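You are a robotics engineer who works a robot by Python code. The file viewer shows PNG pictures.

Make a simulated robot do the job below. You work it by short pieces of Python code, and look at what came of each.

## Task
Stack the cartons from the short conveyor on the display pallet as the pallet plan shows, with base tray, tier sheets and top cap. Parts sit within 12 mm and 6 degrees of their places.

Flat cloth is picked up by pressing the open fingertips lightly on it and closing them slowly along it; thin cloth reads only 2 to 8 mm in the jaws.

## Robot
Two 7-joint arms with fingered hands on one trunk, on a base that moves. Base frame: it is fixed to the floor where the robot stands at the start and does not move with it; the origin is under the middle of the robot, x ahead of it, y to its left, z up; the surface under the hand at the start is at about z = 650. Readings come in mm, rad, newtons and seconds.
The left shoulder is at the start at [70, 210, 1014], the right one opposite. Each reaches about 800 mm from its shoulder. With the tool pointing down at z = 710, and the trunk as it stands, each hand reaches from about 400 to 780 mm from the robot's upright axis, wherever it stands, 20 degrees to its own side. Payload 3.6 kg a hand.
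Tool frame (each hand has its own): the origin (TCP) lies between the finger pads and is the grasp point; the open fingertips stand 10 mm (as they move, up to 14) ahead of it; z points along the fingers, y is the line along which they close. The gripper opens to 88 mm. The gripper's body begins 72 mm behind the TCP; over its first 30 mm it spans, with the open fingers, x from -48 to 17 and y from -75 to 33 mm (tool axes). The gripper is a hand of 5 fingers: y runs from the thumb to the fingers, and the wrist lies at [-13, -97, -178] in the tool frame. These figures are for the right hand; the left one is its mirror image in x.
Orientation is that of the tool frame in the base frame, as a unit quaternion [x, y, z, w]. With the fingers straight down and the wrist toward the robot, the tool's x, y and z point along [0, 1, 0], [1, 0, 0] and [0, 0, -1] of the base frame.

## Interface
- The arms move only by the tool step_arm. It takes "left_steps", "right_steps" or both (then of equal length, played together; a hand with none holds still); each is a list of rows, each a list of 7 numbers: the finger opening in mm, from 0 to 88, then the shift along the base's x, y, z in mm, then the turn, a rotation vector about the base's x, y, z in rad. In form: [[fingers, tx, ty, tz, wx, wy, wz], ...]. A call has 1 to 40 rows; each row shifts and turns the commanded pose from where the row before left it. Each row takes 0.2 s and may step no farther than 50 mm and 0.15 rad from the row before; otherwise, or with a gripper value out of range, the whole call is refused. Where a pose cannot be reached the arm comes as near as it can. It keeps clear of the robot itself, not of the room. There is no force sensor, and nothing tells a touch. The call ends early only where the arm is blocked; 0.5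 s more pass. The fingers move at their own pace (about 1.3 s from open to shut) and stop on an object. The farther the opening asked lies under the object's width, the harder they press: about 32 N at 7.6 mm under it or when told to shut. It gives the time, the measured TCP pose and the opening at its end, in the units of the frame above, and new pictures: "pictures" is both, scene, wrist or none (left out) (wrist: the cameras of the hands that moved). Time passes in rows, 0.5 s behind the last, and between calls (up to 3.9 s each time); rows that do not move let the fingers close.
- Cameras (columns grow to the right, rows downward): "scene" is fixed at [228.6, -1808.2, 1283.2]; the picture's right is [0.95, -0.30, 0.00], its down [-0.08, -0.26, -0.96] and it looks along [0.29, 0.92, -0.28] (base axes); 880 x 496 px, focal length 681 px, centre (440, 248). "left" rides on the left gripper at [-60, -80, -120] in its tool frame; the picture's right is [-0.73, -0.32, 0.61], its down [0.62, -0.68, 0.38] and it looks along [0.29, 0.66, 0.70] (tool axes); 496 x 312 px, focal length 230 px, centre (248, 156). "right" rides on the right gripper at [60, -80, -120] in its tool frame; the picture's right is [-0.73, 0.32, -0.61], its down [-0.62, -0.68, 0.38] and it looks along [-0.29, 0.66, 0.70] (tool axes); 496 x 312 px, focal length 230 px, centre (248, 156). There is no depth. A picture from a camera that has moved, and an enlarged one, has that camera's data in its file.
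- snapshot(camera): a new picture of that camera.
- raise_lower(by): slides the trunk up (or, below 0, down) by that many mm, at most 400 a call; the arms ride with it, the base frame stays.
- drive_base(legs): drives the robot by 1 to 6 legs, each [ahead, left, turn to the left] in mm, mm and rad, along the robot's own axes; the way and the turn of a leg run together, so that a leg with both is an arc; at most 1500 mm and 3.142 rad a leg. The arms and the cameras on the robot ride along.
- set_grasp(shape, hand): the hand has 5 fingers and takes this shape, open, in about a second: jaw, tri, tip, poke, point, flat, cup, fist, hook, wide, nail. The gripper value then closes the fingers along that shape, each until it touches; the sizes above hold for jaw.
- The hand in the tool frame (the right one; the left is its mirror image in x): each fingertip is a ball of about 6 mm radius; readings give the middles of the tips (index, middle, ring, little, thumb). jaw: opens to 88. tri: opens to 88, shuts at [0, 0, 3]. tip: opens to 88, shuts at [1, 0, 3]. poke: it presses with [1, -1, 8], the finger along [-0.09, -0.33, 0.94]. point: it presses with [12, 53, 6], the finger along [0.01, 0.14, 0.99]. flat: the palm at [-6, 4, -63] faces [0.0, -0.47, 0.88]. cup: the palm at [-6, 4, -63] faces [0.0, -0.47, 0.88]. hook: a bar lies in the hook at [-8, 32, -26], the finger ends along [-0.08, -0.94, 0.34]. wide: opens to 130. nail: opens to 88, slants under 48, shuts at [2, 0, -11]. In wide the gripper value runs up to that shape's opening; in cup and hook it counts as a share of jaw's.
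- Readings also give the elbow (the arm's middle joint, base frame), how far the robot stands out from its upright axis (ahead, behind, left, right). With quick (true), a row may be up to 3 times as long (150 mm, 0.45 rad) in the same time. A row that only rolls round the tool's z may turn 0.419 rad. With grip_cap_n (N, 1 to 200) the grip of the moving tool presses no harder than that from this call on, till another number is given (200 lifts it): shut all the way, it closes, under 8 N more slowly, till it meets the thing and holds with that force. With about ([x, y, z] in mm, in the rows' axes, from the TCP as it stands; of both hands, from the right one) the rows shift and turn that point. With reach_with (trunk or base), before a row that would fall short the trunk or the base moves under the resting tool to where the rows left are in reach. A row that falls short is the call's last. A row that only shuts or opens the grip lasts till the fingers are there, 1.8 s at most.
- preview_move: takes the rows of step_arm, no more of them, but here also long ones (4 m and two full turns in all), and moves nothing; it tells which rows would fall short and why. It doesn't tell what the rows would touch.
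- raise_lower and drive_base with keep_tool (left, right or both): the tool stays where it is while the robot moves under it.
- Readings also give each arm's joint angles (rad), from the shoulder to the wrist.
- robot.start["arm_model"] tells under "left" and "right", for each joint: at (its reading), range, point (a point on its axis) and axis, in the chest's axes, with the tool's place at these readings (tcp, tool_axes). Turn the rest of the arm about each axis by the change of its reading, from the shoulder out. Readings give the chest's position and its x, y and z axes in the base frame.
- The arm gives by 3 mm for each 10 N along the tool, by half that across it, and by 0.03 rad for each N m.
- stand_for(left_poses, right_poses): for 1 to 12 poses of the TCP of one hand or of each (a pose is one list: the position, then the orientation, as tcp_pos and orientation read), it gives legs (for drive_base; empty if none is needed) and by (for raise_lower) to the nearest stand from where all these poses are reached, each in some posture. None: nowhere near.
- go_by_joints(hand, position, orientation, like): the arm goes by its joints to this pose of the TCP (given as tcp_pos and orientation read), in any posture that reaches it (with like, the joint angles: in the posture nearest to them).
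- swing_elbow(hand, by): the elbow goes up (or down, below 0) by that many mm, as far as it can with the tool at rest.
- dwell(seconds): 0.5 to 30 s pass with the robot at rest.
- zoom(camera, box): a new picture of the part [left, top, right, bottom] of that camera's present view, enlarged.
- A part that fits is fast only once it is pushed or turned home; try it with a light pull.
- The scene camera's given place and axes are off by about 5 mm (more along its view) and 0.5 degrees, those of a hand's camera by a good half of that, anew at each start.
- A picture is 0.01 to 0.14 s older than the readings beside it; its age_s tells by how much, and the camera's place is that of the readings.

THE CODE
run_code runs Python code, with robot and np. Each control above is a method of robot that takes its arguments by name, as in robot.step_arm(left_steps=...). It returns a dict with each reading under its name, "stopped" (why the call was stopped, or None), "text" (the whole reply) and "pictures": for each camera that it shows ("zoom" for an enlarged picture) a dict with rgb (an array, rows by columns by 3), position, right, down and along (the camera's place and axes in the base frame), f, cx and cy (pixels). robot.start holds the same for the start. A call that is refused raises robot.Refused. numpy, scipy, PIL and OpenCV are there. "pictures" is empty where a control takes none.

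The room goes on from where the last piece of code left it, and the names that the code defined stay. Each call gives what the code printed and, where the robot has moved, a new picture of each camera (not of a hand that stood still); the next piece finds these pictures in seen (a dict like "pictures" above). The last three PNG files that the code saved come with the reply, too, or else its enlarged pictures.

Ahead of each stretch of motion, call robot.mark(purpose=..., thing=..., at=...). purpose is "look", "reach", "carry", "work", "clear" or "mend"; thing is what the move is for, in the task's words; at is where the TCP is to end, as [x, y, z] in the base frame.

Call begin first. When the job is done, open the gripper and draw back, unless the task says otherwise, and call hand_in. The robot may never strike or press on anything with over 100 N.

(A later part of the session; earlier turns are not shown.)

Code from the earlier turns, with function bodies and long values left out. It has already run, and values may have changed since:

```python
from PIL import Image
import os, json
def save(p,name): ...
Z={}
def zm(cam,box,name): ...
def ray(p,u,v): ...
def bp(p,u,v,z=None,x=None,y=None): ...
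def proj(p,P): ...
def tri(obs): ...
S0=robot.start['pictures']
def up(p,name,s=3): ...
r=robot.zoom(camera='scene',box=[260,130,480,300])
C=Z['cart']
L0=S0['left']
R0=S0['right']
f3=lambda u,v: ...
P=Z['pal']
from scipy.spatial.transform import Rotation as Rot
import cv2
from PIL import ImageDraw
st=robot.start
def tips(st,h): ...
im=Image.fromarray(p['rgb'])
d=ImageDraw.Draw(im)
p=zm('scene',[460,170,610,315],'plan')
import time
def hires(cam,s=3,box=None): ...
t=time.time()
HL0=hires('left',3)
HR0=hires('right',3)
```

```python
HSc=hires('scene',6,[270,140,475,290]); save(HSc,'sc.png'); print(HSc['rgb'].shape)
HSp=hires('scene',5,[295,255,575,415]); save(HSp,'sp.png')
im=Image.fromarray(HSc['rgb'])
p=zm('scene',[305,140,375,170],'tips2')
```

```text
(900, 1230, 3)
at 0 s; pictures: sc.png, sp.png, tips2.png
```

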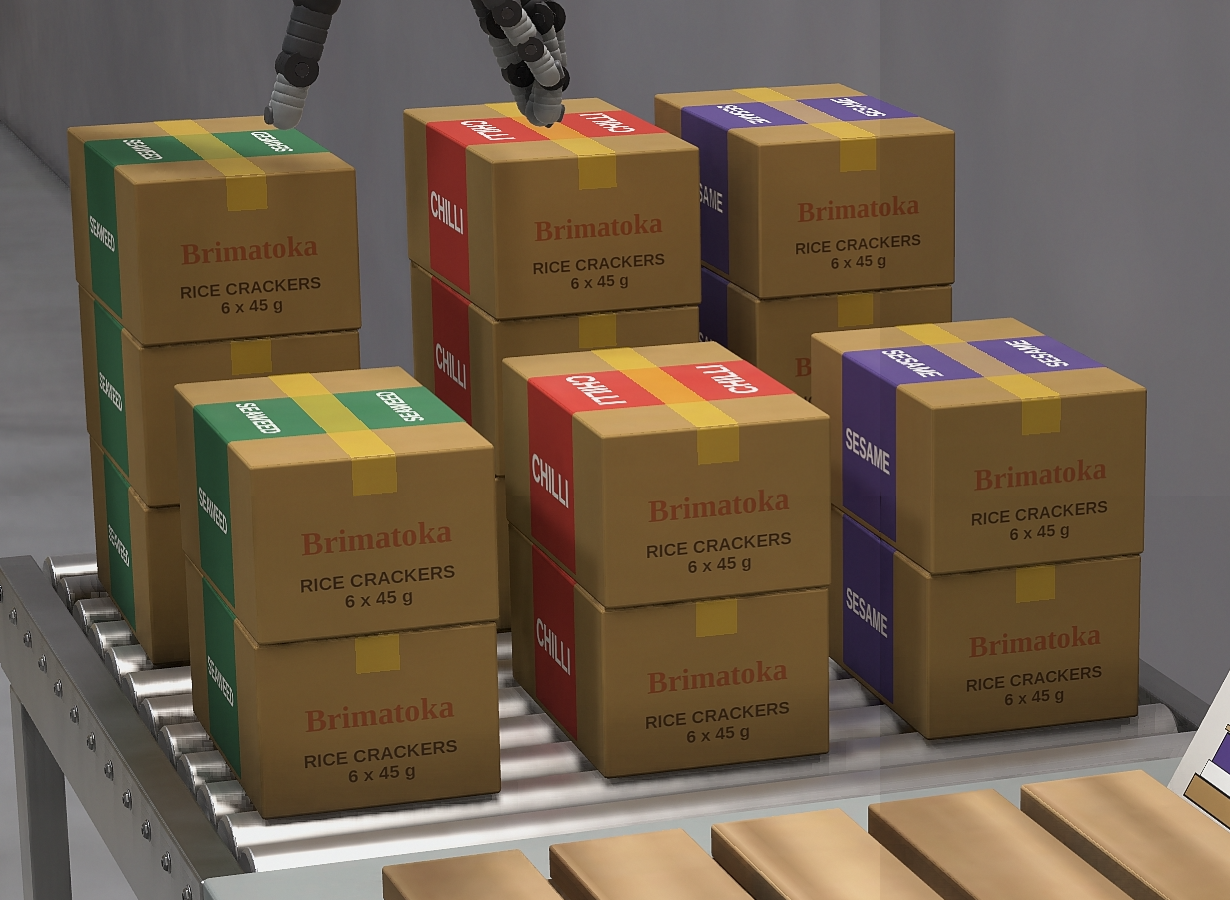

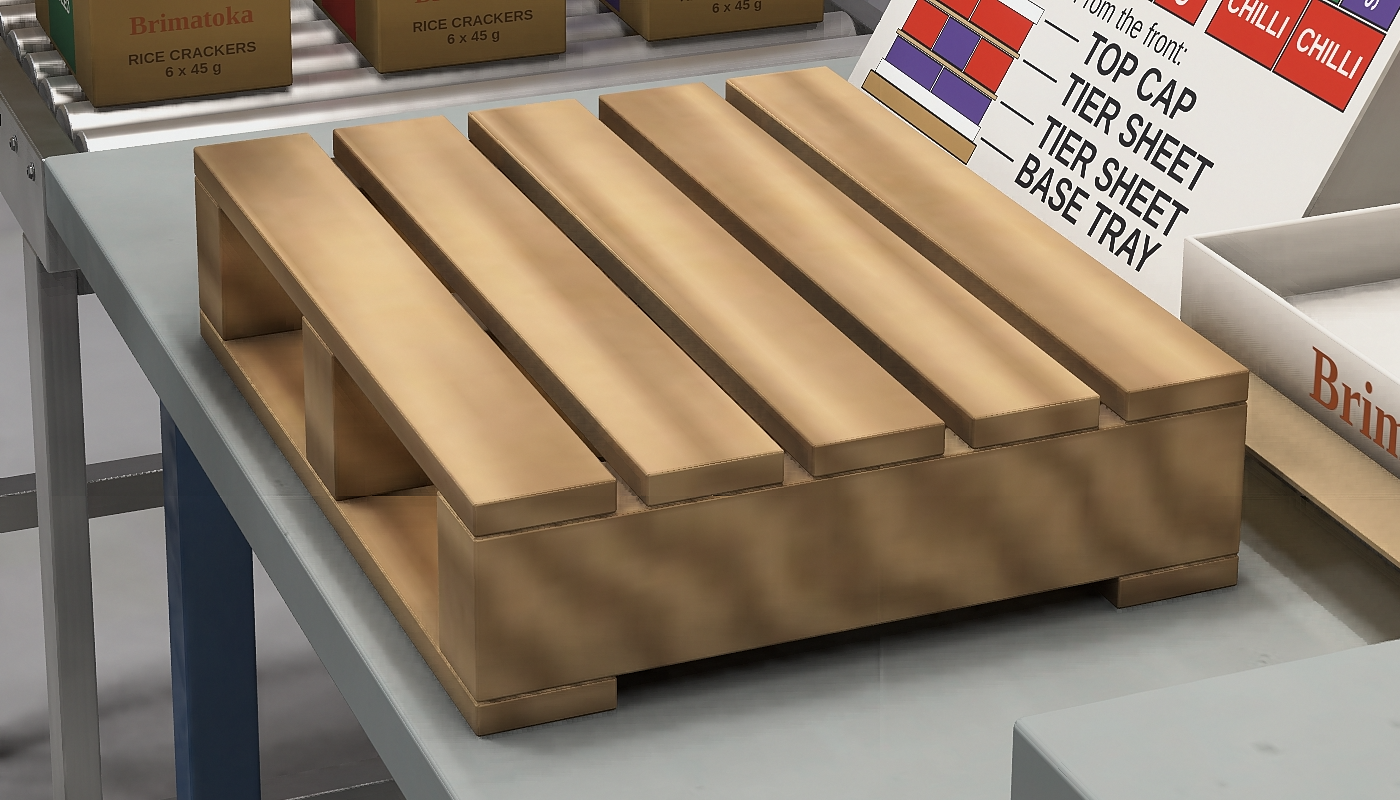

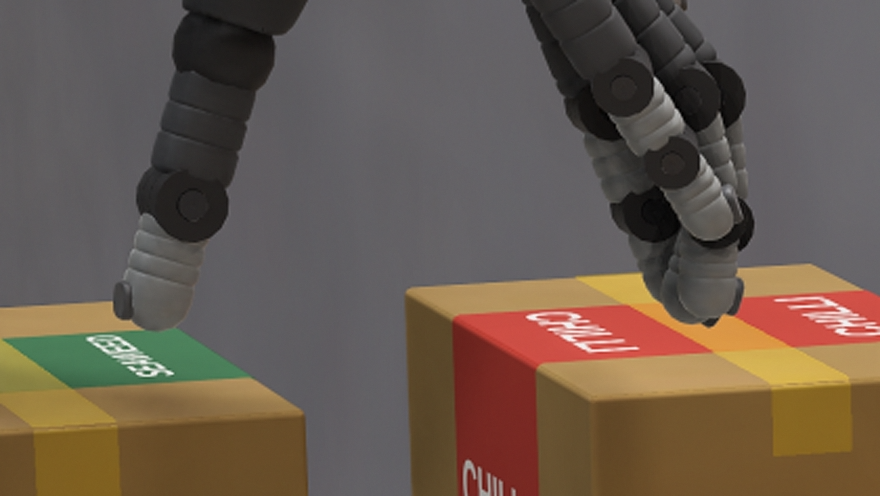

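```python
from scipy.optimize import least_squares
for k in Z: Z[k]['cam']='right' if k=='planr' else 'scene'
CAL={'scene':np.zeros(6),'left':np.zeros(6),'right':np.zeros(6)}
def camRt(p,c=None):
    if c is None: c=CAL[p['cam']]
    R=np.stack([p['right'],p['down'],p['along']],1).astype(float)
    U,_,Vt=np.linalg.svd(R);R=U@Vt
    return R@Rot.from_rotvec(c[:3]).as_matrix(), np.array(p['position'],float)+R@c[3:]
def projc(p,P,c=None):
    R,t=camRt(p,c);q=(np.array(P,float)-t)@R
    return np.stack([p['cx']+p['f']*q[...,0]/q[...,2],p['cy']+p['f']*q[...,1]/q[...,2]],-1)
def ray(p,u,v):
    R,t=camRt(p);d=R@np.array([(u-p['cx'])/p['f'],(v-p['cy'])/p['f'],1]);return t,d/np.linalg.norm(d)
proj=projc
def boxpt(x,y,yaw,lx,ly,sx,sy,z):
    c,s=np.cos(yaw),np.sin(yaw);a,b=sx*lx/2,sy*ly/2
    return np.array([x+c*a-s*b,y+s*a+c*b,z])
m,P_=-1,1
OBS=[] # (pic, key, u, v, sigma px)
def add(pic,name,lst,sig):
    for sx,sy,t,u,v in lst: OBS.append((pic,('box',name,sx,sy,t),u,v,sig))
add(HSc,'FG1',[(m,m,1,243,462),(1,m,1,493,445),(m,1,1,175,384),(1,1,1,399,366),(m,m,0,257,644),(1,m,0,498,621)],2)
add(HSc,'FG0',[(m,m,0,264,818),(1,m,0,500,792),(m,m,1,257,645),(1,m,1,497,622)],2)
add(HSc,'FR1',[(m,m,1,601,437),(1,m,1,829,416),(m,1,1,502,358),(1,1,1,711,341),(m,m,0,606,608),(1,m,0,831,585)],2)
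add(HSc,'FR0',[(m,m,0,608,778),(1,m,0,829,752)],2)
add(HSc,'FP1',[(m,m,1,931,409),(1,m,1,1147,388),(m,1,1,811,334),(1,1,1,1013,317),(m,m,0,931,574),(1,m,0,1143,552)],2)
add(HSc,'FP0',[(m,m,0,929,739),(1,m,0,1138,715)],2)
add(HSc,'BG2',[(m,m,1,132,184),(1,m,1,355,168),(m,1,1,67,128),(m,m,0,142,346),(1,m,0,360,328)],2)
add(HSc,'BG1',[(m,m,0,148,507)],2);add(HSc,'BG0',[(m,m,0,154,666)],2)
add(HSc,'BR2',[(m,m,1,493,163),(1,m,1,699,148),(m,1,1,403,109),(1,1,1,598,98),(m,m,0,497,320),(1,m,0,701,303)],2)
add(HSc,'BP2',[(m,m,1,757,144),(1,m,1,955,130),(m,1,1,654,95),(1,1,1,840,83),(m,m,0,759,298),(1,m,0,954,284)],2)
add(HL0,'FR1',[(m,m,1,1391,332),(1,m,1,1159,219),(m,1,1,1036,618),(1,1,1,897,458),(m,m,0,1382,425)],2)
add(HL0,'FR0',[(m,m,0,1375,492),(m,1,0,1116,679)],2)
add(HL0,'FP1',[(m,m,1,1082,185),(1,m,1,957,123),(m,1,1,853,406),(1,1,1,771,317)],2)
add(HL0,'FG1',[(1,1,1,1125,720)],2)
add(HL0,'BR2',[(m,1,1,509,898),(1,1,1,474,690),(1,m,1,677,488)],2)
add(HL0,'BR0',[(m,m,0,990,738)],2)
add(HR0,'FR1',[(m,m,1,210,222),(1,m,1,361,117),(m,m,0,197,320)],2)
add(HR0,'FR0',[(m,m,0,189,391),(1,m,0,307,293)],2)
add(HR0,'FP1',[(m,m,1,416,82),(1,m,1,503,18)],2);add(HR0,'FP0',[(m,m,0,350,248)],2)
add(HR0,'FG1',[(1,m,1,113,288)],2);add(HR0,'FG0',[(1,m,0,119,457)],2)
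add(HR0,'pal',[(1,1,1,736,478),(m,1,0,511,921),(1,1,0,675,515)],2)
add(HSp,'pal',[(m,m,1,473,505),(1,m,1,1249,371),(m,1,1,194,148),(1,1,1,828,66),(m,m,0,479,736),(1,m,0,1237,584),(m,1,0,200,335)],2)
def addp(name,lst,sig=2):
    for pic,u,v in lst: OBS.append((pic,('pt',name),u,v,sig))
addp('tabfar',[(HR0,625,95),(HL0,893,106)])
PL=Z['plan']
addp('plTL',[(HR0,760,1),(PL,371,27)]);addp('plTR',[(HR0,1080,345),(PL,673,142)],3)
addp('l1TL',[(HR0,714,87),(PL,338,103)]);addp('l1BL',[(HR0,634,192),(PL,277,216)]);addp('l1BR',[(HR0,748,290),(PL,345,258)]);addp('l1TR',[(HR0,824,181),(PL,412,137)])
tR=tips(st,'right');tL=tips(st,'left')
OBS+= [(Z['tips2'],('fix',tuple(tR[4])),160,300,7),(Z['tips2'],('fix',tuple(tR[3])),712,213,10),
 (HR0,('fix',tuple(tR[4])),612,812,7),(HR0,('fix',tuple(tR[0])),760,437,7),(HL0,('fix',tuple(tL[4])),861,822,7),(HL0,('fix',tuple(tL[0])),715,432,7)]
class Par:
    def __init__(s): s.v={};s.pr={}
    def add(s,k,val,sig=None): s.v[k]=np.atleast_1d(np.array(val,float)); s.pr[k]=None if sig is None else (s.v[k].copy(),np.array(sig,float))
PAR=Par()
PAR.add('scene',np.zeros(6),[.009]*3+[5,5,10]);PAR.add('left',np.zeros(6),[.005]*3+[3,3,5]);PAR.add('right',np.zeros(6),[.005]*3+[3,3,5])
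PAR.add('dim',[113,169,90]);PAR.add('z0',660);PAR.add('zt',655);PAR.add('pal',[630,-470,0.08,330,430,94])
init={'FG':(480,90),'FR':(640,100),'FP':(800,115),'BG':(460,330),'BR':(620,345),'BP':(780,360)}
for s_,xy in init.items():
    PAR.add(s_,[*xy,0.08])
    for l in range(2 if s_[0]=='F' else 3): PAR.add(s_+str(l),[0,0,0],[1.5,1.5,.012])
for pic,key,u,v,sg in OBS:
    if key[0]=='pt' and key[1] not in PAR.v:
        PAR.add(key[1],tri([(a,uu,vv) for a,k2,uu,vv,_ in OBS if k2==key])[0])
def point(V,key):
    if key[0]=='fix': return np.array(key[1])
    if key[0]=='pt': return V[key[1]]
    _,n,sx,sy,t=key
    if n=='pal':
        q=V['pal'];return boxpt(*q[:5],sx,sy,V['zt'][0]+t*q[5])
    if n[:2] in init:
        q=V[n[:2]]+V[n];W,L,H=V['dim'];return boxpt(*q,W,L,sx,sy,V['z0'][0]+(int(n[2])+t)*H)
    q=V[n];return boxpt(*q[:5],sx,sy,q[5]+t*q[6])
EXTRA=[lambda V:[(V['tabfar'][2]-V['zt'][0])/1.0]]
def solve(verbose=True):
    keys=list(PAR.v);sz=[len(PAR.v[k]) for k in keys];off=np.cumsum([0]+sz)
    unp=lambda x:{k:x[off[i]:off[i+1]] for i,k in enumerate(keys)}
    def res(x):
        V=unp(x);r=[]
        cams={}
        for pic,key,u,v,sg in OBS:
            if id(pic) not in cams:
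                R,t=camRt(pic,V[pic['cam']])
                if pic.get('id') in V:
                    e=V[pic['id']];R=Rot.from_rotvec(e[:3]).as_matrix()@R;t=t+e[3:]
                cams[id(pic)]=(R,t)
            R,t=cams[id(pic)];q=(point(V,key)-t)@R
            r+=[(pic['cx']+pic['f']*q[0]/q[2]-u)/sg,(pic['cy']+pic['f']*q[1]/q[2]-v)/sg]
        for k in keys:
            if PAR.pr[k] is not None: r+=list((V[k]-PAR.pr[k][0])/PAR.pr[k][1])
        for e in EXTRA: r+=list(e(V))
        return np.array(r)
    s=least_squares(res,np.concatenate([PAR.v[k] for k in keys]),x_scale='jac',loss='soft_l1',f_scale=1.5)
    PAR.v=unp(s.x.copy())
    for c in CAL: CAL[c]=PAR.v[c].copy()
    cov=np.linalg.pinv(s.jac.T@s.jac);sd=unp(np.sqrt(np.diag(cov)))
    r=res(s.x)[:2*len(OBS)].reshape(-1,2)
    print('rms',np.sqrt((r**2).mean()))
    for o,e in zip(OBS,r):
        if np.linalg.norm(e)>2: print('  out',o[0]['cam'],o[1],o[2:4],e*o[4])
    return sd
np.set_printoptions(precision=3,suppress=True,linewidth=170)
sd=solve()
for k in PAR.v: print(k,PAR.v[k],'+-',sd[k])
```

```text
rms 0.6057390404391217
  out scene ('box', 'FG1', -1, -1, 1) (243, 462) [5.625 4.217]
  out right ('box', 'FR0', 1, -1, 0) (307, 293) [ 2.075 -3.722]
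  out right ('pt', 'l1TR') (824, 181) [-2.956  2.941]
  out scene ('pt', 'l1TR') (412, 137) [ 1.299 -4.994]
scene [-0.015  0.002 -0.01  -4.812  1.008 -0.977] +- [0.001 0.002 0.001 4.371 2.53  7.682]
left [-0.003  0.005  0.003 -0.428  1.043 -3.606] +- [0.003 0.003 0.003 1.229 1.264 1.675]
right [-0.001  0.001  0.     2.     0.944 -8.037] +- [0.003 0.003 0.003 1.193 1.166 1.441]
dim [112.839 172.416  84.141] +- [0.564 0.861 0.411]
z0 [651.682] +- [2.073]
zt [650.87] +- [2.087]
pal [ 615.758 -514.85     0.094  319.791  397.947   92.604] +- [1.668 2.44  0.003 1.658 2.233 0.818]
FG [481.46   90.563   0.082] +- [1.627 1.864 0.011]
FG0 [-0.174 -0.176 -0.001] +- [1.195 1.203 0.01 ]
FG1 [0.174 0.176 0.001] +- [1.195 1.203 0.01 ]
FR [646.264 105.235   0.083] +- [1.858 1.875 0.01 ]
FR0 [ 0.228  0.266 -0.006] +- [1.125 1.134 0.01 ]
FR1 [-0.228 -0.266  0.006] +- [1.125 1.134 0.01 ]
FP [810.386 120.199   0.086] +- [2.333 2.083 0.012]
FP0 [-0.045  0.614 -0.004] +- [1.213 1.289 0.011]
FP1 [ 0.045 -0.614  0.004] +- [1.213 1.289 0.011]
BG [458.066 348.724   0.099] +- [2.015 3.357 0.013]
BG0 [-0.785 -0.335 -0.003] +- [1.307 1.462 0.011]
BG1 [-0.012  0.132 -0.   ] +- [1.233 1.437 0.011]
BG2 [0.799 0.2   0.004] +- [1.28  1.431 0.011]
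BR [642.384 364.746   0.097] +- [2.222 2.542 0.013]
BR0 [-0.664  0.657 -0.006] +- [1.386 1.35  0.012]
BR1 [-0.  0. -0.] +- [1.5   1.5   0.012]
BR2 [ 0.664 -0.657  0.006] +- [1.386 1.35  0.012]
BP [788.639 381.222   0.104] +- [2.759 4.027 0.014]
BP0 [ 0. -0. -0.] +- [1.5   1.5   0.012]
BP1 [ 0. -0. -0.] +- [1.5   1.5   0.012]
BP2 [-0.  0. -0.] +- [1.5   1.5   0.012]
tabfar [1191.919    0.986  650.839] +- [5.379 2.845 2.307]
plTL [990.42  -79.149 915.862] +- [3.237 2.297 1.88 ]
plTR [1024.459 -497.127  916.821] +- [3.615 3.751 2.258]
l1TL [958.023 -92.621 857.369] +- [3.091 2.299 2.027]
l1BL [906.415 -96.269 766.978] +- [2.881 2.323 2.294]
l1BR [ 913.968 -222.789  768.243] +- [2.88  2.578 2.311]
l1TR [ 972.863 -207.656  859.683] +- [3.338 3.199 3.043]
at 0 s; pictures: none, as the robot has not moved
```

```python
V=PAR.v
Hpl=hires('scene',6,[455,170,610,320]);save(Hpl,'tmp.png')
ex=V['plTR']-V['plTL'];ex/=np.linalg.norm(ex)
ey=V['l1BL']-V['l1TL'];ey-=ex*(ey@ex);ey/=np.linalg.norm(ey)
def rectify(p,o,ex,ey,w,h,s=3):
    X,Y=np.meshgrid((np.arange(int(w*s))+.5)/s,(np.arange(int(h*s))+.5)/s)
    uv=projc(p,o+X[...,None]*ex+Y[...,None]*ey).astype(np.float32)-0.5
    return cv2.remap(p['rgb'],uv[...,0],uv[...,1],cv2.INTER_CUBIC)
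Image.fromarray(rectify(Hpl,V['plTL']-10*ex-10*ey,ex,ey,440,330)).save('planrect.png')
Hpr=hires('right',6,[170,10,320,150])
Image.fromarray(rectify(Hpr,V['plTL']-10*ex+50*ey,ex,ey,290,270,4)).save('planrect2.png')
os.remove('tmp.png')
p=Z['tray']
for z in (720,730,740,750):
  print([bp(p,*uv,z=z).round(0) for uv in [(97,139),(431,87),(780,257),(388,338)]])
p=Z['z2']
print('table corner',bp(p,220,490,z=651),bp(p,528,413,z=651))
c=bp(p,528,413,z=651);print(bp(p,528,463,y=c[1]))
print(bp(HSp,45,158,z=651))
for z in (750,800,850,900,950):
    a=bp(p,404,209,z=z);print(z,a,bp(p,401,274,y=a[1])[2]-z,bp(p,879,107,z=z))
p=Z['z1']
print('capfoot',bp(p,152,255,z=651),bp(p,308,397,z=651))
```

```text
[array([ 857., -507.,  720.]), array([1175., -477.,  720.]), array([1208., -833.,  720.]), array([ 888., -861.,  720.])]
[array([ 845., -531.,  730.]), array([1158., -500.,  730.]), array([1191., -850.,  730.]), array([ 876., -878.,  730.])]
[array([ 834., -554.,  740.]), array([1141., -524.,  740.]), array([1173., -868.,  740.]), array([ 864., -895.,  740.])]
[array([ 823., -577.,  750.]), array([1124., -548.,  750.]), array([1156., -885.,  750.]), array([ 852., -912.,  750.])]
table corner [  477.819 -1003.083   651.   ] [ 648.983 -989.161  651.   ]
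[ 650.742 -989.161  620.366]
[396.125 -72.391 651.   ]
750 [ 597.022 -938.     750.   ] -38.18815782352283 [ 904.063 -907.417  750.   ]
800 [  561.963 -1019.682   800.   ] -34.602428445933924 [ 840.175 -991.97   800.   ]
850 [  526.905 -1101.363   850.   ] -31.016699068345247 [  776.286 -1076.524   850.   ]
900 [  491.846 -1183.045   900.   ] -27.43096969075657 [  712.397 -1161.077   900.   ]
950 [  456.787 -1264.727   950.   ] -23.845240313168006 [  648.508 -1245.63    950.   ]
capfoot [ 816.897 -655.275  651.   ] [ 820.466 -758.471  651.   ]
at 0 s; pictures: planrect.png, planrect2.png
```

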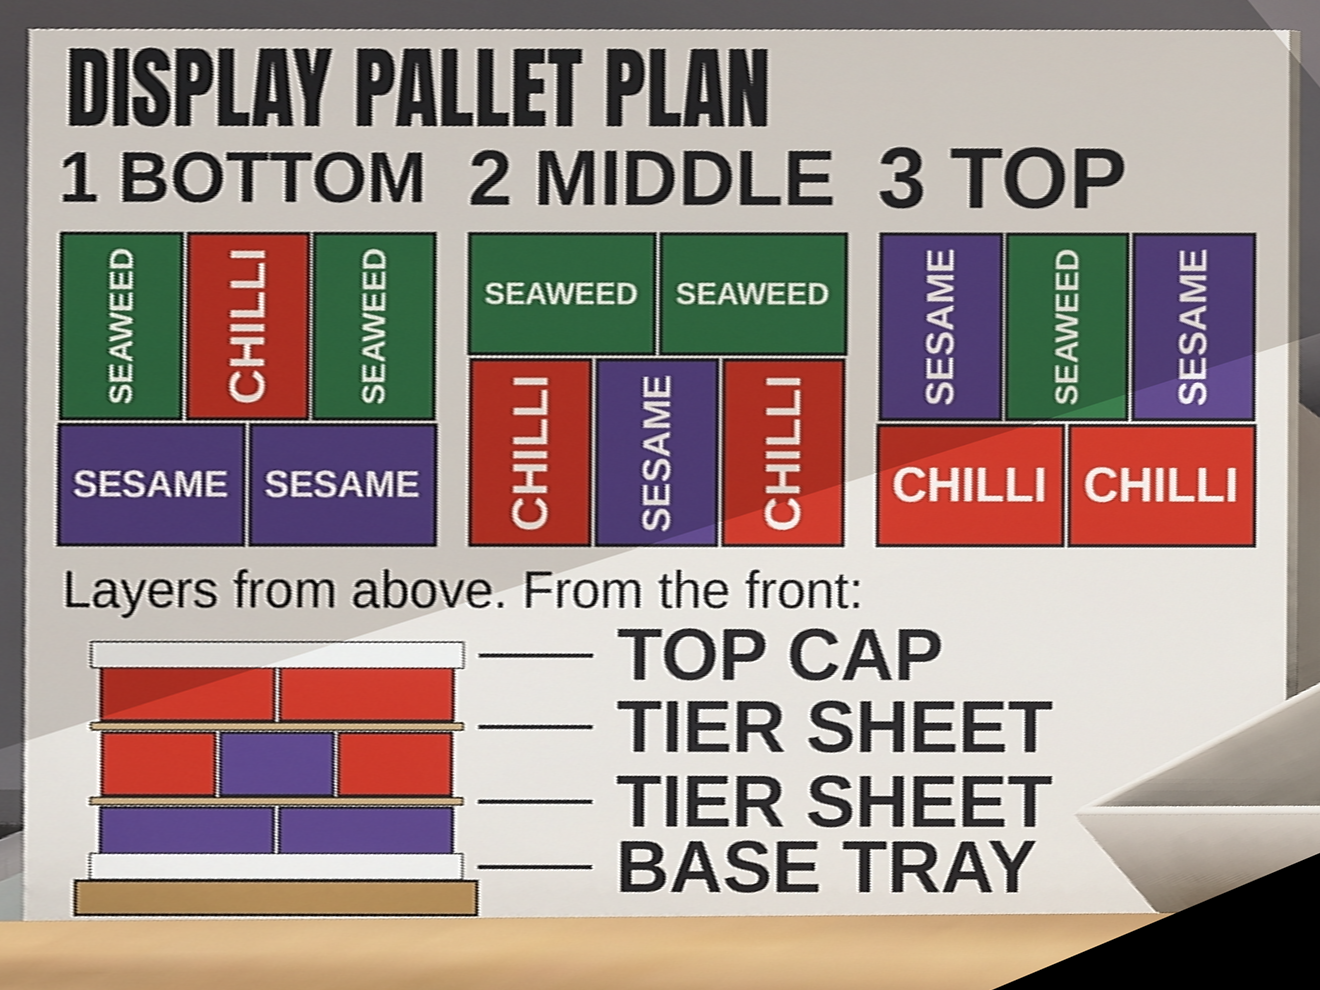

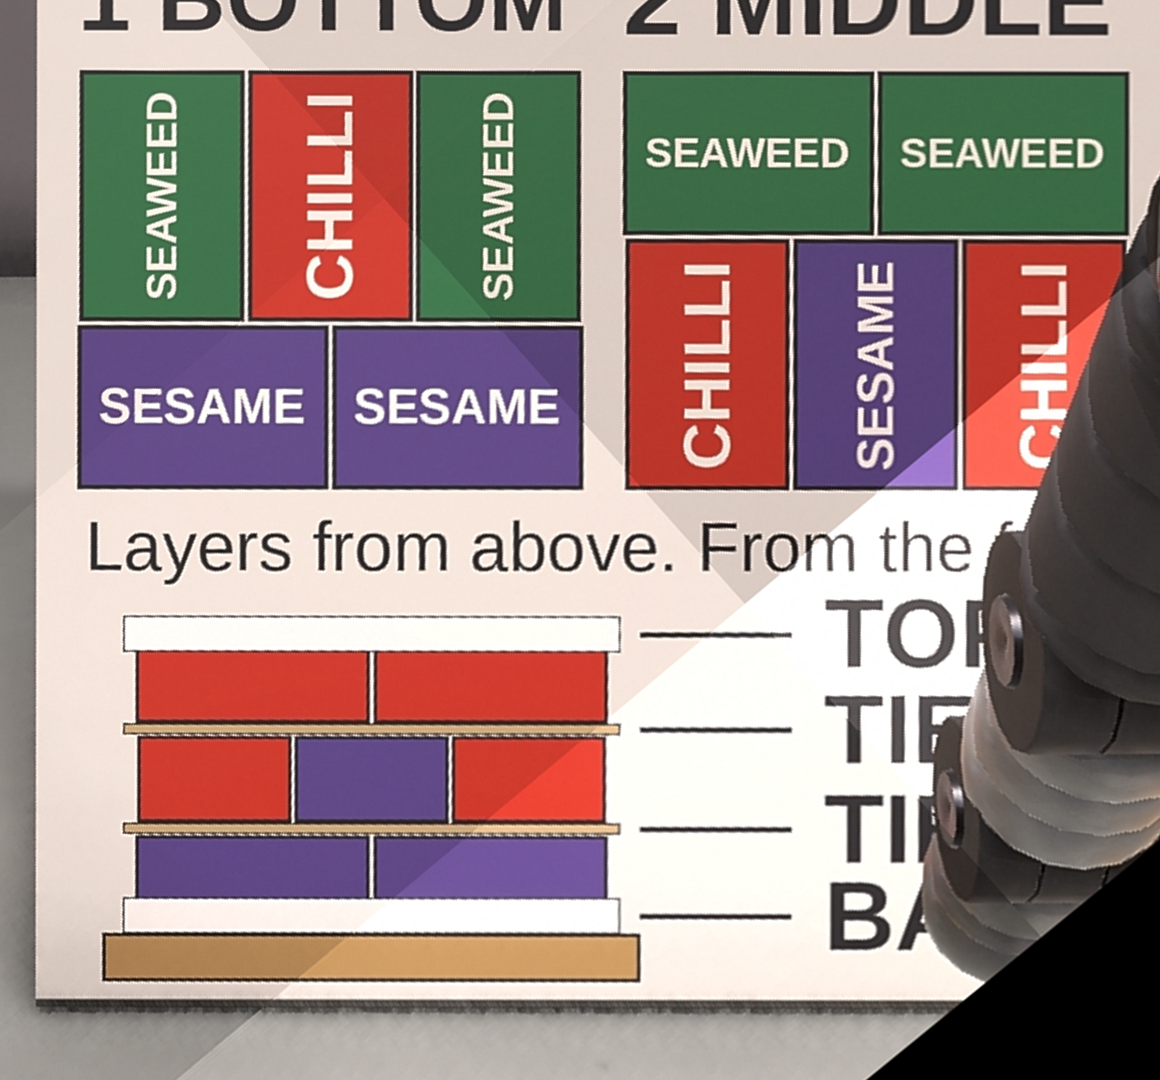

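```python
TH=0.089
Rr=Rot.from_euler('z',TH).as_matrix()
toR=lambda P:np.array(P,float)@Rr
toB=lambda P:np.array(P,float)@Rr.T
zm('scene',[40,330,340,496],'base')
zm('scene',[260,300,620,496],'legs')
zm('scene',[20,10,380,260],'robot')
print('pallet',toR([*V['pal'][:2],0]))
p=Z['z1']
for z in (685,690,695,700): print(z,'sheet edge',toR(bp(p,156,148,z=z)),toR(bp(p,438,368,z=z)),'tray foot',toR(bp(p,165,61,z=z)),toR(bp(p,555,344,z=z)))
p=Z['tray']
for z in (725,730,735,740): print(z,[toR(bp(p,*uv,z=z)).round(0) for uv in [(97,139),(431,87),(780,257),(388,338)]])
p=Z['z3']
a=bp(p,482,219,z=735);print(a,bp(p,475,305,y=a[1]))
for k in init: print(k,toR([*V[k][:2],0]))
```

```text
pallet [ 567.56  -567.542    0.   ]
685 sheet edge [ 760.442 -715.903  685.   ] [ 758.933 -880.739  685.   ] tray foot [ 800.491 -655.022  685.   ] [ 800.817 -880.871  685.   ]
690 sheet edge [ 754.598 -725.148  690.   ] [ 753.102 -888.604  690.   ] tray foot [ 794.311 -664.776  690.   ] [ 794.635 -888.735  690.   ]
695 sheet edge [ 748.754 -734.392  695.   ] [ 747.27 -896.47  695.  ] tray foot [ 788.132 -674.53   695.   ] [ 788.453 -896.599  695.   ]
700 sheet edge [ 742.909 -743.637  700.   ] [ 741.439 -904.335  700.   ] tray foot [ 781.953 -684.284  700.   ] [ 782.271 -904.463  700.   ]
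725 [array([ 801., -593.,  725.]), array([1118., -590.,  725.]), array([1120., -945.,  725.]), array([ 801., -945.,  725.])]
730 [array([ 795., -604.,  730.]), array([1109., -601.,  730.]), array([1111., -953.,  730.]), array([ 795., -952.,  730.])]
735 [array([ 788., -615.,  735.]), array([1099., -612.,  735.]), array([1101., -961.,  735.]), array([ 788., -960.,  735.])]
740 [array([ 782., -626.,  740.]), array([1090., -623.,  740.]), array([1092., -969.,  740.]), array([ 781., -968.,  740.])]
[1146.784 -515.213  735.   ] [1147.67  -515.213  699.932]
FG [487.604  47.412   0.   ]
FR [653.06   47.377   0.   ]
FP [817.863  47.694   0.   ]
BG [487.249 306.63    0.   ]
BR [672.261 306.206   0.   ]
BP [819.402 309.617   0.   ]
at 0 s; pictures: base.png, legs.png, robot.png
```

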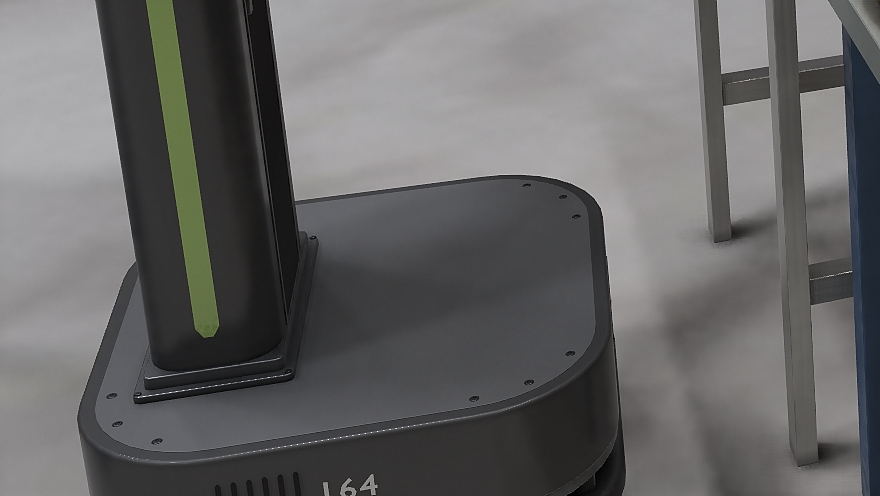

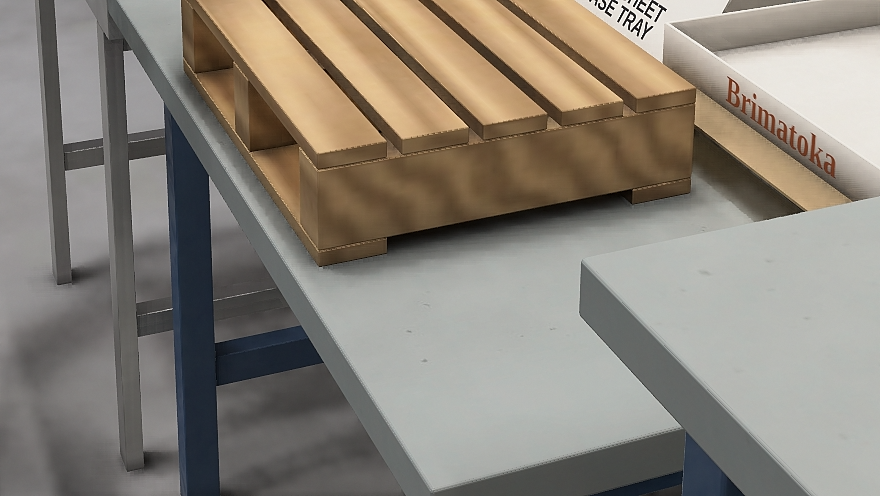

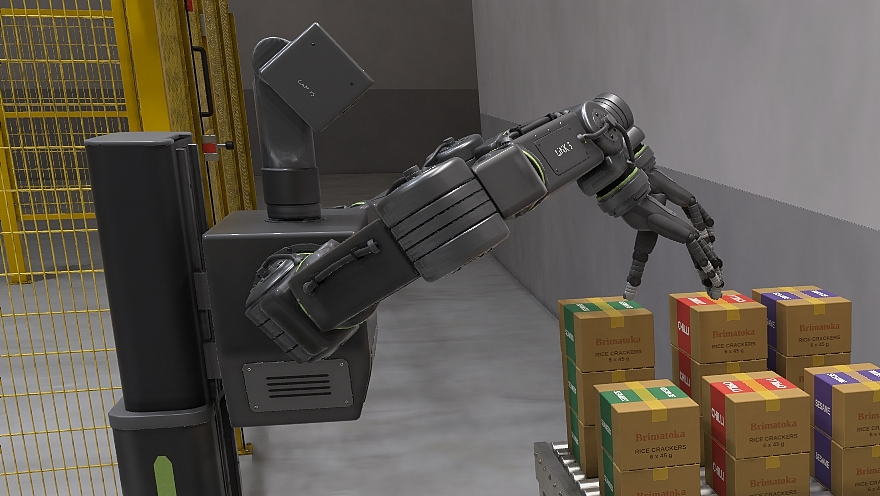

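```python
def bpR(p,u,v,X=None,Y=None,z=None):
    o,d=ray(p,u,v);o=toR(o);d=toR(d)
    i,val=(0,X) if X is not None else (1,Y) if Y is not None else (2,z)
    return o+d*(val-o[i])/d[i]
p=Z['legs']
for Y in (-130,-160,-200): print('blue leg near face',Y,bpR(p,177,300,Y=Y),bpR(p,213,300,Y=Y),bpR(p,216,345,Y=Y))
print('conv leg',bpR(p,126,472,z=0),bpR(p,143,468,z=0),bpR(p,57,285,z=0))
print('blue under right end',bpR(p,620,490,Y=-1000),bpR(p,680,478,Y=-1000))
print('fg leg',bpR(p,688,470,Y=-1160),bpR(p,730,490,Y=-1200))
p=Z['base']
for z in (250,300,350): print('base',z,bp(p,520,175,z=z),bp(p,611,300,z=z),bp(p,350,440,z=z),bp(p,300,200,z=z),bp(p,110,300,z=z))
p=Z['robot']
print('chest',bp(p,358,420,y=-130),bp(p,378,320,y=-110),bp(p,232,425,y=-130),bp(p,374,80,y=-50))
# arm model
AM=robot.start['arm_model']
def fk(h,q,pts=False):
    a=AM[h];R=np.eye(3);t=np.zeros(3);out=[]
    for i in range(7):
        pt=np.array(a['point'][i]);ax=np.array(a['axis'][i]);ax=ax/np.linalg.norm(ax)
        out.append(R@pt+t)
        Ri=Rot.from_rotvec(ax*(q[i]-a['at'][i])).as_matrix()
        t=t+R@(pt-Ri@pt);R=R@Ri
    P=R@np.array(a['tcp'])+t;T=R@np.array(a['tool_axes']).T
    return (P,T,np.array(out)) if pts else (P,T)
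print(fk('right',st['right_joint angles'],True))
print(fk('right',np.array([0,0,0,0.035,0,0,0]),True))
print(fk('left',np.array([0,0,0,0.035,0,0,0]),True))
```

```text
Traceback (most recent call last):
  File "code12", line 7, in <module>
    for Y in (-130,-160,-200): print('blue leg near face',Y,bpR(p,177,300,Y=Y),bpR(p,213,300,Y=Y),bpR(p,216,345,Y=Y))
                                                            ~~~^^^^^^^^^^^^^^^
  File "code12", line 3, in bpR
    o,d=ray(p,u,v);o=toR(o);d=toR(d)
        ~~~^^^^^^^
  File "code9", line 14, in ray
    R,t=camRt(p);d=R@np.array([(u-p['cx'])/p['f'],(v-p['cy'])/p['f'],1]);return t,d/np.linalg.norm(d)
        ~~~~~^^^
  File "code9", line 6, in camRt
    if c is None: c=CAL[p['cam']]
                        ~^^^^^^^
KeyError: 'cam'
at 0 s; pictures: none, as the robot has not moved
```

```python
for k in Z: Z[k].setdefault('cam','scene')
def zm(cam,box,name):
    r=robot.zoom(camera=cam,box=box); p=r['pictures']['zoom']; p['cam']=cam; Z[name]=p; save(p,name+'.png'); return p
p=Z['legs']
for Y in (-130,-160,-200): print('blue leg near face',Y,bpR(p,177,300,Y=Y),bpR(p,213,300,Y=Y),bpR(p,216,345,Y=Y))
print('conv leg',bpR(p,126,472,z=0),bpR(p,143,468,z=0),bpR(p,57,285,z=0))
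print('blue under right end',bpR(p,620,490,Y=-1000),bpR(p,680,478,Y=-1000))
print('fg leg',bpR(p,688,470,Y=-1160),bpR(p,730,490,Y=-1200))
p=Z['base']
for z in (250,300,350): print('base',z,bp(p,520,175,z=z),bp(p,611,300,z=z),bp(p,350,440,z=z),bp(p,300,200,z=z),bp(p,110,300,z=z))
p=Z['robot']
print('chest',bp(p,358,420,y=-130),bp(p,378,320,y=-110),bp(p,232,425,y=-130),bp(p,374,80,y=-50))
AM=robot.start['arm_model']
def fk(h,q,pts=False):
    a=AM[h];R=np.eye(3);t=np.zeros(3);out=[]
    for i in range(7):
        pt=np.array(a['point'][i]);ax=np.array(a['axis'][i]);ax=ax/np.linalg.norm(ax)
        out.append(R@pt+t)
        Ri=Rot.from_rotvec(ax*(q[i]-a['at'][i])).as_matrix()
        t=t+R@(pt-Ri@pt);R=R@Ri
    P=R@np.array(a['tcp'])+t;T=R@np.array(a['tool_axes']).T
    return (P,T,np.array(out)) if pts else (P,T)
print(fk('right',st['right_joint angles'],True))
print(fk('right',np.array([0,0,0,0.035,0,0,0]),True))
print(fk('left',np.array([0,0,0,0.035,0,0,0]),True))
```

```text
blue leg near face -130 [ 445.213 -130.     261.736] [ 487.78  -130.     252.387] [ 489.558 -130.     191.91 ]
blue leg near face -160 [ 438.414 -160.     279.849] [ 480.226 -160.     270.666] [ 481.972 -160.     211.262]
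blue leg near face -200 [ 429.349 -200.     304.   ] [ 470.154 -200.     295.038] [ 471.858 -200.     237.065]
conv leg [387.932 -65.299   0.   ] [409.018 -65.259   0.   ] [389.219 409.894   0.   ]
blue under right end [  539.853 -1000.      580.411] [  585.806 -1000.      577.153]
fg leg [  488.462 -1160.      718.461] [  488.959 -1200.      733.314]
base 250 [143.53  202.124 250.   ] [224.673 -74.172 250.   ] [   6.888 -233.382  250.   ] [-72.212 210.624 250.   ] [-223.266   59.059  250.   ]
base 300 [147.409 104.786 300.   ] [ 224.624 -158.13   300.   ] [  17.385 -309.631  300.   ] [-57.885 112.874 300.   ] [-201.624  -31.351  300.   ]
base 350 [151.289   7.448 350.   ] [ 224.574 -242.089  350.   ] [  27.881 -385.879  350.   ] [-43.558  15.124 350.   ] [-179.982 -121.761  350.   ]
chest [ 109.452 -130.     864.379] [ 142.011 -110.     980.274] [ -28.36  -130.     867.949] [ 160.741  -50.    1254.37 ]
(array([ 474.059, -197.634,    1.262]), array([[-0.   ,  1.   ,  0.002],
       [ 1.   ,  0.   , -0.001],
       [-0.001,  0.002, -1.   ]]), array([[  67.3  , -142.3  ,    0.3  ],
       [  67.3  , -210.3  ,    0.3  ],
       [ 106.44 , -286.881,   32.996],
       [ 219.749, -449.932,  119.848],
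       [ 284.471, -382.691,  148.302],
       [ 376.768, -210.141,  178.831],
       [ 409.995, -210.13 ,  134.976]]))
(array([  57.08 , -197.549, -799.727]), array([[-0.   ,  0.821, -0.571],
       [ 1.   ,  0.   ,  0.   ],
       [ 0.   , -0.571, -0.821]]), array([[  67.3  , -142.3  ,    0.3  ],
       [  67.3  , -210.3  ,    0.3  ],
       [  67.544, -210.234,  -91.709],
       [  97.202, -210.211, -306.39 ],
       [  71.638, -210.177, -400.551],
       [  79.099, -210.142, -598.461],
       [  81.206, -210.138, -653.442]]))
(array([  56.98 ,  197.791, -799.843]), array([[ 0.   ,  0.821, -0.571],
       [ 1.   , -0.   ,  0.   ],
       [ 0.   , -0.571, -0.821]]), array([[  67.3  ,  142.4  ,    0.3  ],
       [  67.3  ,  210.3  ,    0.3  ],
       [  67.557,  210.296,  -91.695],
       [  97.232,  210.288, -306.419],
       [  71.653,  210.372, -400.593],
       [  79.1  ,  210.387, -598.493],
       [  81.191,  210.397, -653.475]]))
at 0 s; pictures: none, as the robot has not moved
```

```python
p=zm('scene',[540,335,615,385],'z4')
a=p['rgb'].astype(float)/255
Image.fromarray((np.clip(a*1.8,0,1)**0.6*255).astype(np.uint8)).save('z4.png')
p=zm('scene',[520,290,580,350],'z5')
```

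```text
at 0 s; pictures: z4.png, z5.png
```

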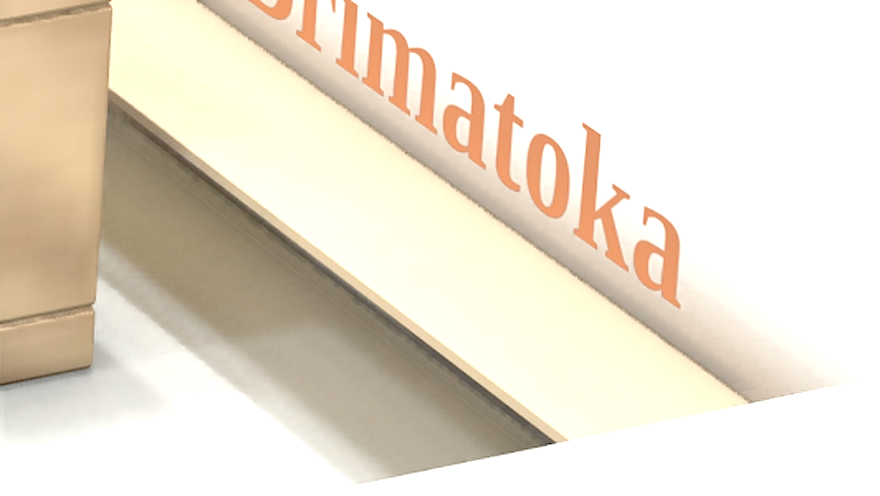

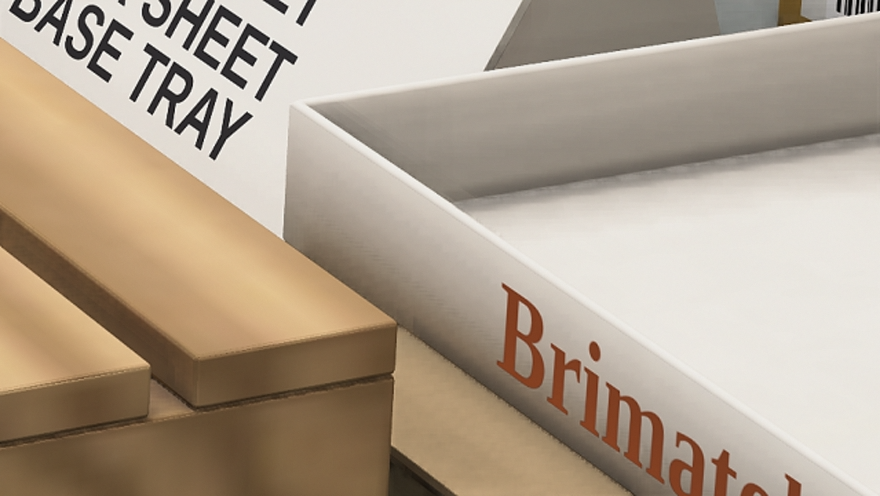

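```python
ST=dict(robot.start)
def upd(r):
    for k,v in r.items():
        if k not in('pictures',): ST[k]=v
    return r
def pose(h):
    return toR(ST[h+'_tcp_pos']), Rr.T@Rot.from_quat(ST[h+'_orientation']).as_matrix()
def basepose():
    x,y,a=ST['robot x, y, heading'];return toR([x,y,0])[:2],a-TH
def show():
    b,a=basepose();print('t',ST['time'],'base',b.round(1),round(a,4),'chest z',ST['chest position'][2],'stopped',ST['stopped'])
    for h in('left','right'):
        p,R=pose(h);print(' ',h,p.round(1),'y',R[:,1].round(3),'z',R[:,2].round(3),'open',ST[h+'_opening'],'elb',toR(ST[h+'_elbow']).round(0),'q',np.round(ST[h+'_joint angles'],2))
def legs_to(pts):
    b,a=basepose();out=[]
    for X,Y,A in pts:
        d=np.array([X,Y])-b;th=A-a;am=a+th/2
        k=1 if abs(th)<1e-4 else (th/2)/np.sin(th/2)
        out.append([float(k*(d[0]*np.cos(am)+d[1]*np.sin(am))),float(k*(-d[0]*np.sin(am)+d[1]*np.cos(am))),float(th)])
        b=np.array([X,Y]);a=A
    return out
def drive(*pts,**kw):
    r=upd(robot.drive_base(legs=legs_to(pts),**kw));return r
def mark(purpose,thing,atR): robot.mark(purpose=purpose,thing=thing,at=[float(x) for x in toB(atR)])
show()
mark('reach','base tray',[945,-985,720])
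r=drive((90,-640,0));print(r['text']);show()
```

```text
t 0.0 base [3.3 0.8] -0.089 chest z 1013.9 stopped None
  left [ 569.1  160.5 1013.3] y [ 0.996 -0.089 -0.001] z [-0.001  0.002 -1.   ] open 87.8 elb [ 300.  407. 1112.] q [ 2.05  0.89 -1.62  1.78  1.43 -1.41  0.9 ]
  right [ 459.2 -240.  1013.4] y [ 0.996 -0.09  -0.003] z [-0.003  0.    -1.   ] open 87.6 elb [ 184. -469. 1132.] q [ 2.26  0.98 -1.78  2.06  1.52 -1.41  1.08]
time: 3.9
left_tcp_pos: [674.5, -372.3, 1013.0]
left_orientation: [0.677, 0.736, -0.002, -0.002]
left_opening: 87.8
left_shape: jaw
left_fingertips: [[-5.5, 49.2, 2.2], [8.6, 49.8, 3.7], [22.6, 50.5, 0.4], [35.1, 47.8, -16.3], [0.6, -49.7, 0.7]]
left_joint angles: [2.046, 0.888, -1.623, 1.777, 1.426, -1.414, 0.904]
left_elbow: [365.3, -176.6, 1111.9]
right_tcp_pos: [635.6, -784.4, 1012.5]
right_orientation: [0.677, 0.736, -0.001, -0.001]
right_opening: 87.6
right_shape: jaw
right_fingertips: [[5.5, 49.2, 1.9], [-8.8, 49.6, 2.8], [-23.6, 50.2, -0.9], [-36.3, 47.6, -16.4], [-0.2, -49.9, 1.4]]
right_joint angles: [2.264, 0.984, -1.775, 2.063, 1.515, -1.414, 1.08]
right_elbow: [400.6, -1057.8, 1133.0]
trunk travel left (down, up): [-550.0, 390.0]
robot x, y, heading: [143.6, -626.2, 0.083]
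stands out: [617.0, 267.0, 497.0, 518.0]
chest position: [143.9, -628.1, 1015.3]
chest axes: [[0.9965, 0.0835, -0.0028], [-0.0835, 0.9965, 0.0004], [0.0029, -0.0001, 1.0]]
t 3.9 base [  87.4 -636.5] -0.006 chest z 1015.3 stopped None
  left [ 638.7 -430.8 1013. ] y [ 1.    -0.006 -0.006] z [-0.006  0.    -1.   ] open 87.8 elb [ 348. -208. 1112.] q [ 2.05  0.89 -1.62  1.78  1.43 -1.41  0.9 ]
  right [ 563.4 -837.8 1012.5] y [ 1.    -0.006 -0.003] z [-0.003  0.    -1.   ] open 87.6 elb [  305. -1089.  1133.] q [ 2.26  0.98 -1.78  2.06  1.52 -1.41  1.08]
at 4 s; pictures: scene, right, left
```

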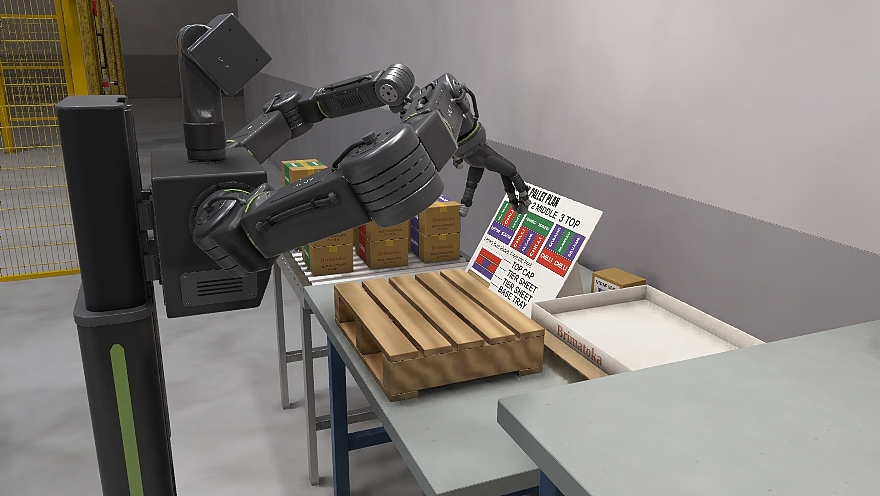

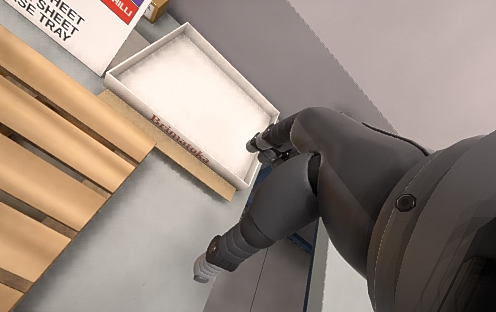

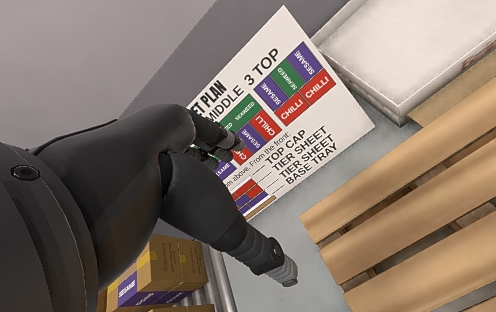

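```python
HR1=hires('right',4,[0,0,348,312]);HL1=hires('left',5,[270,0,496,312]);ST1=dict(ST)
save(HR1,'r1.png');save(HL1,'l1.png')
T1=zm('scene',[450,180,540,225],'tips3')
```

```text
at 4 s; pictures: r1.png, l1.png, tips3.png
```

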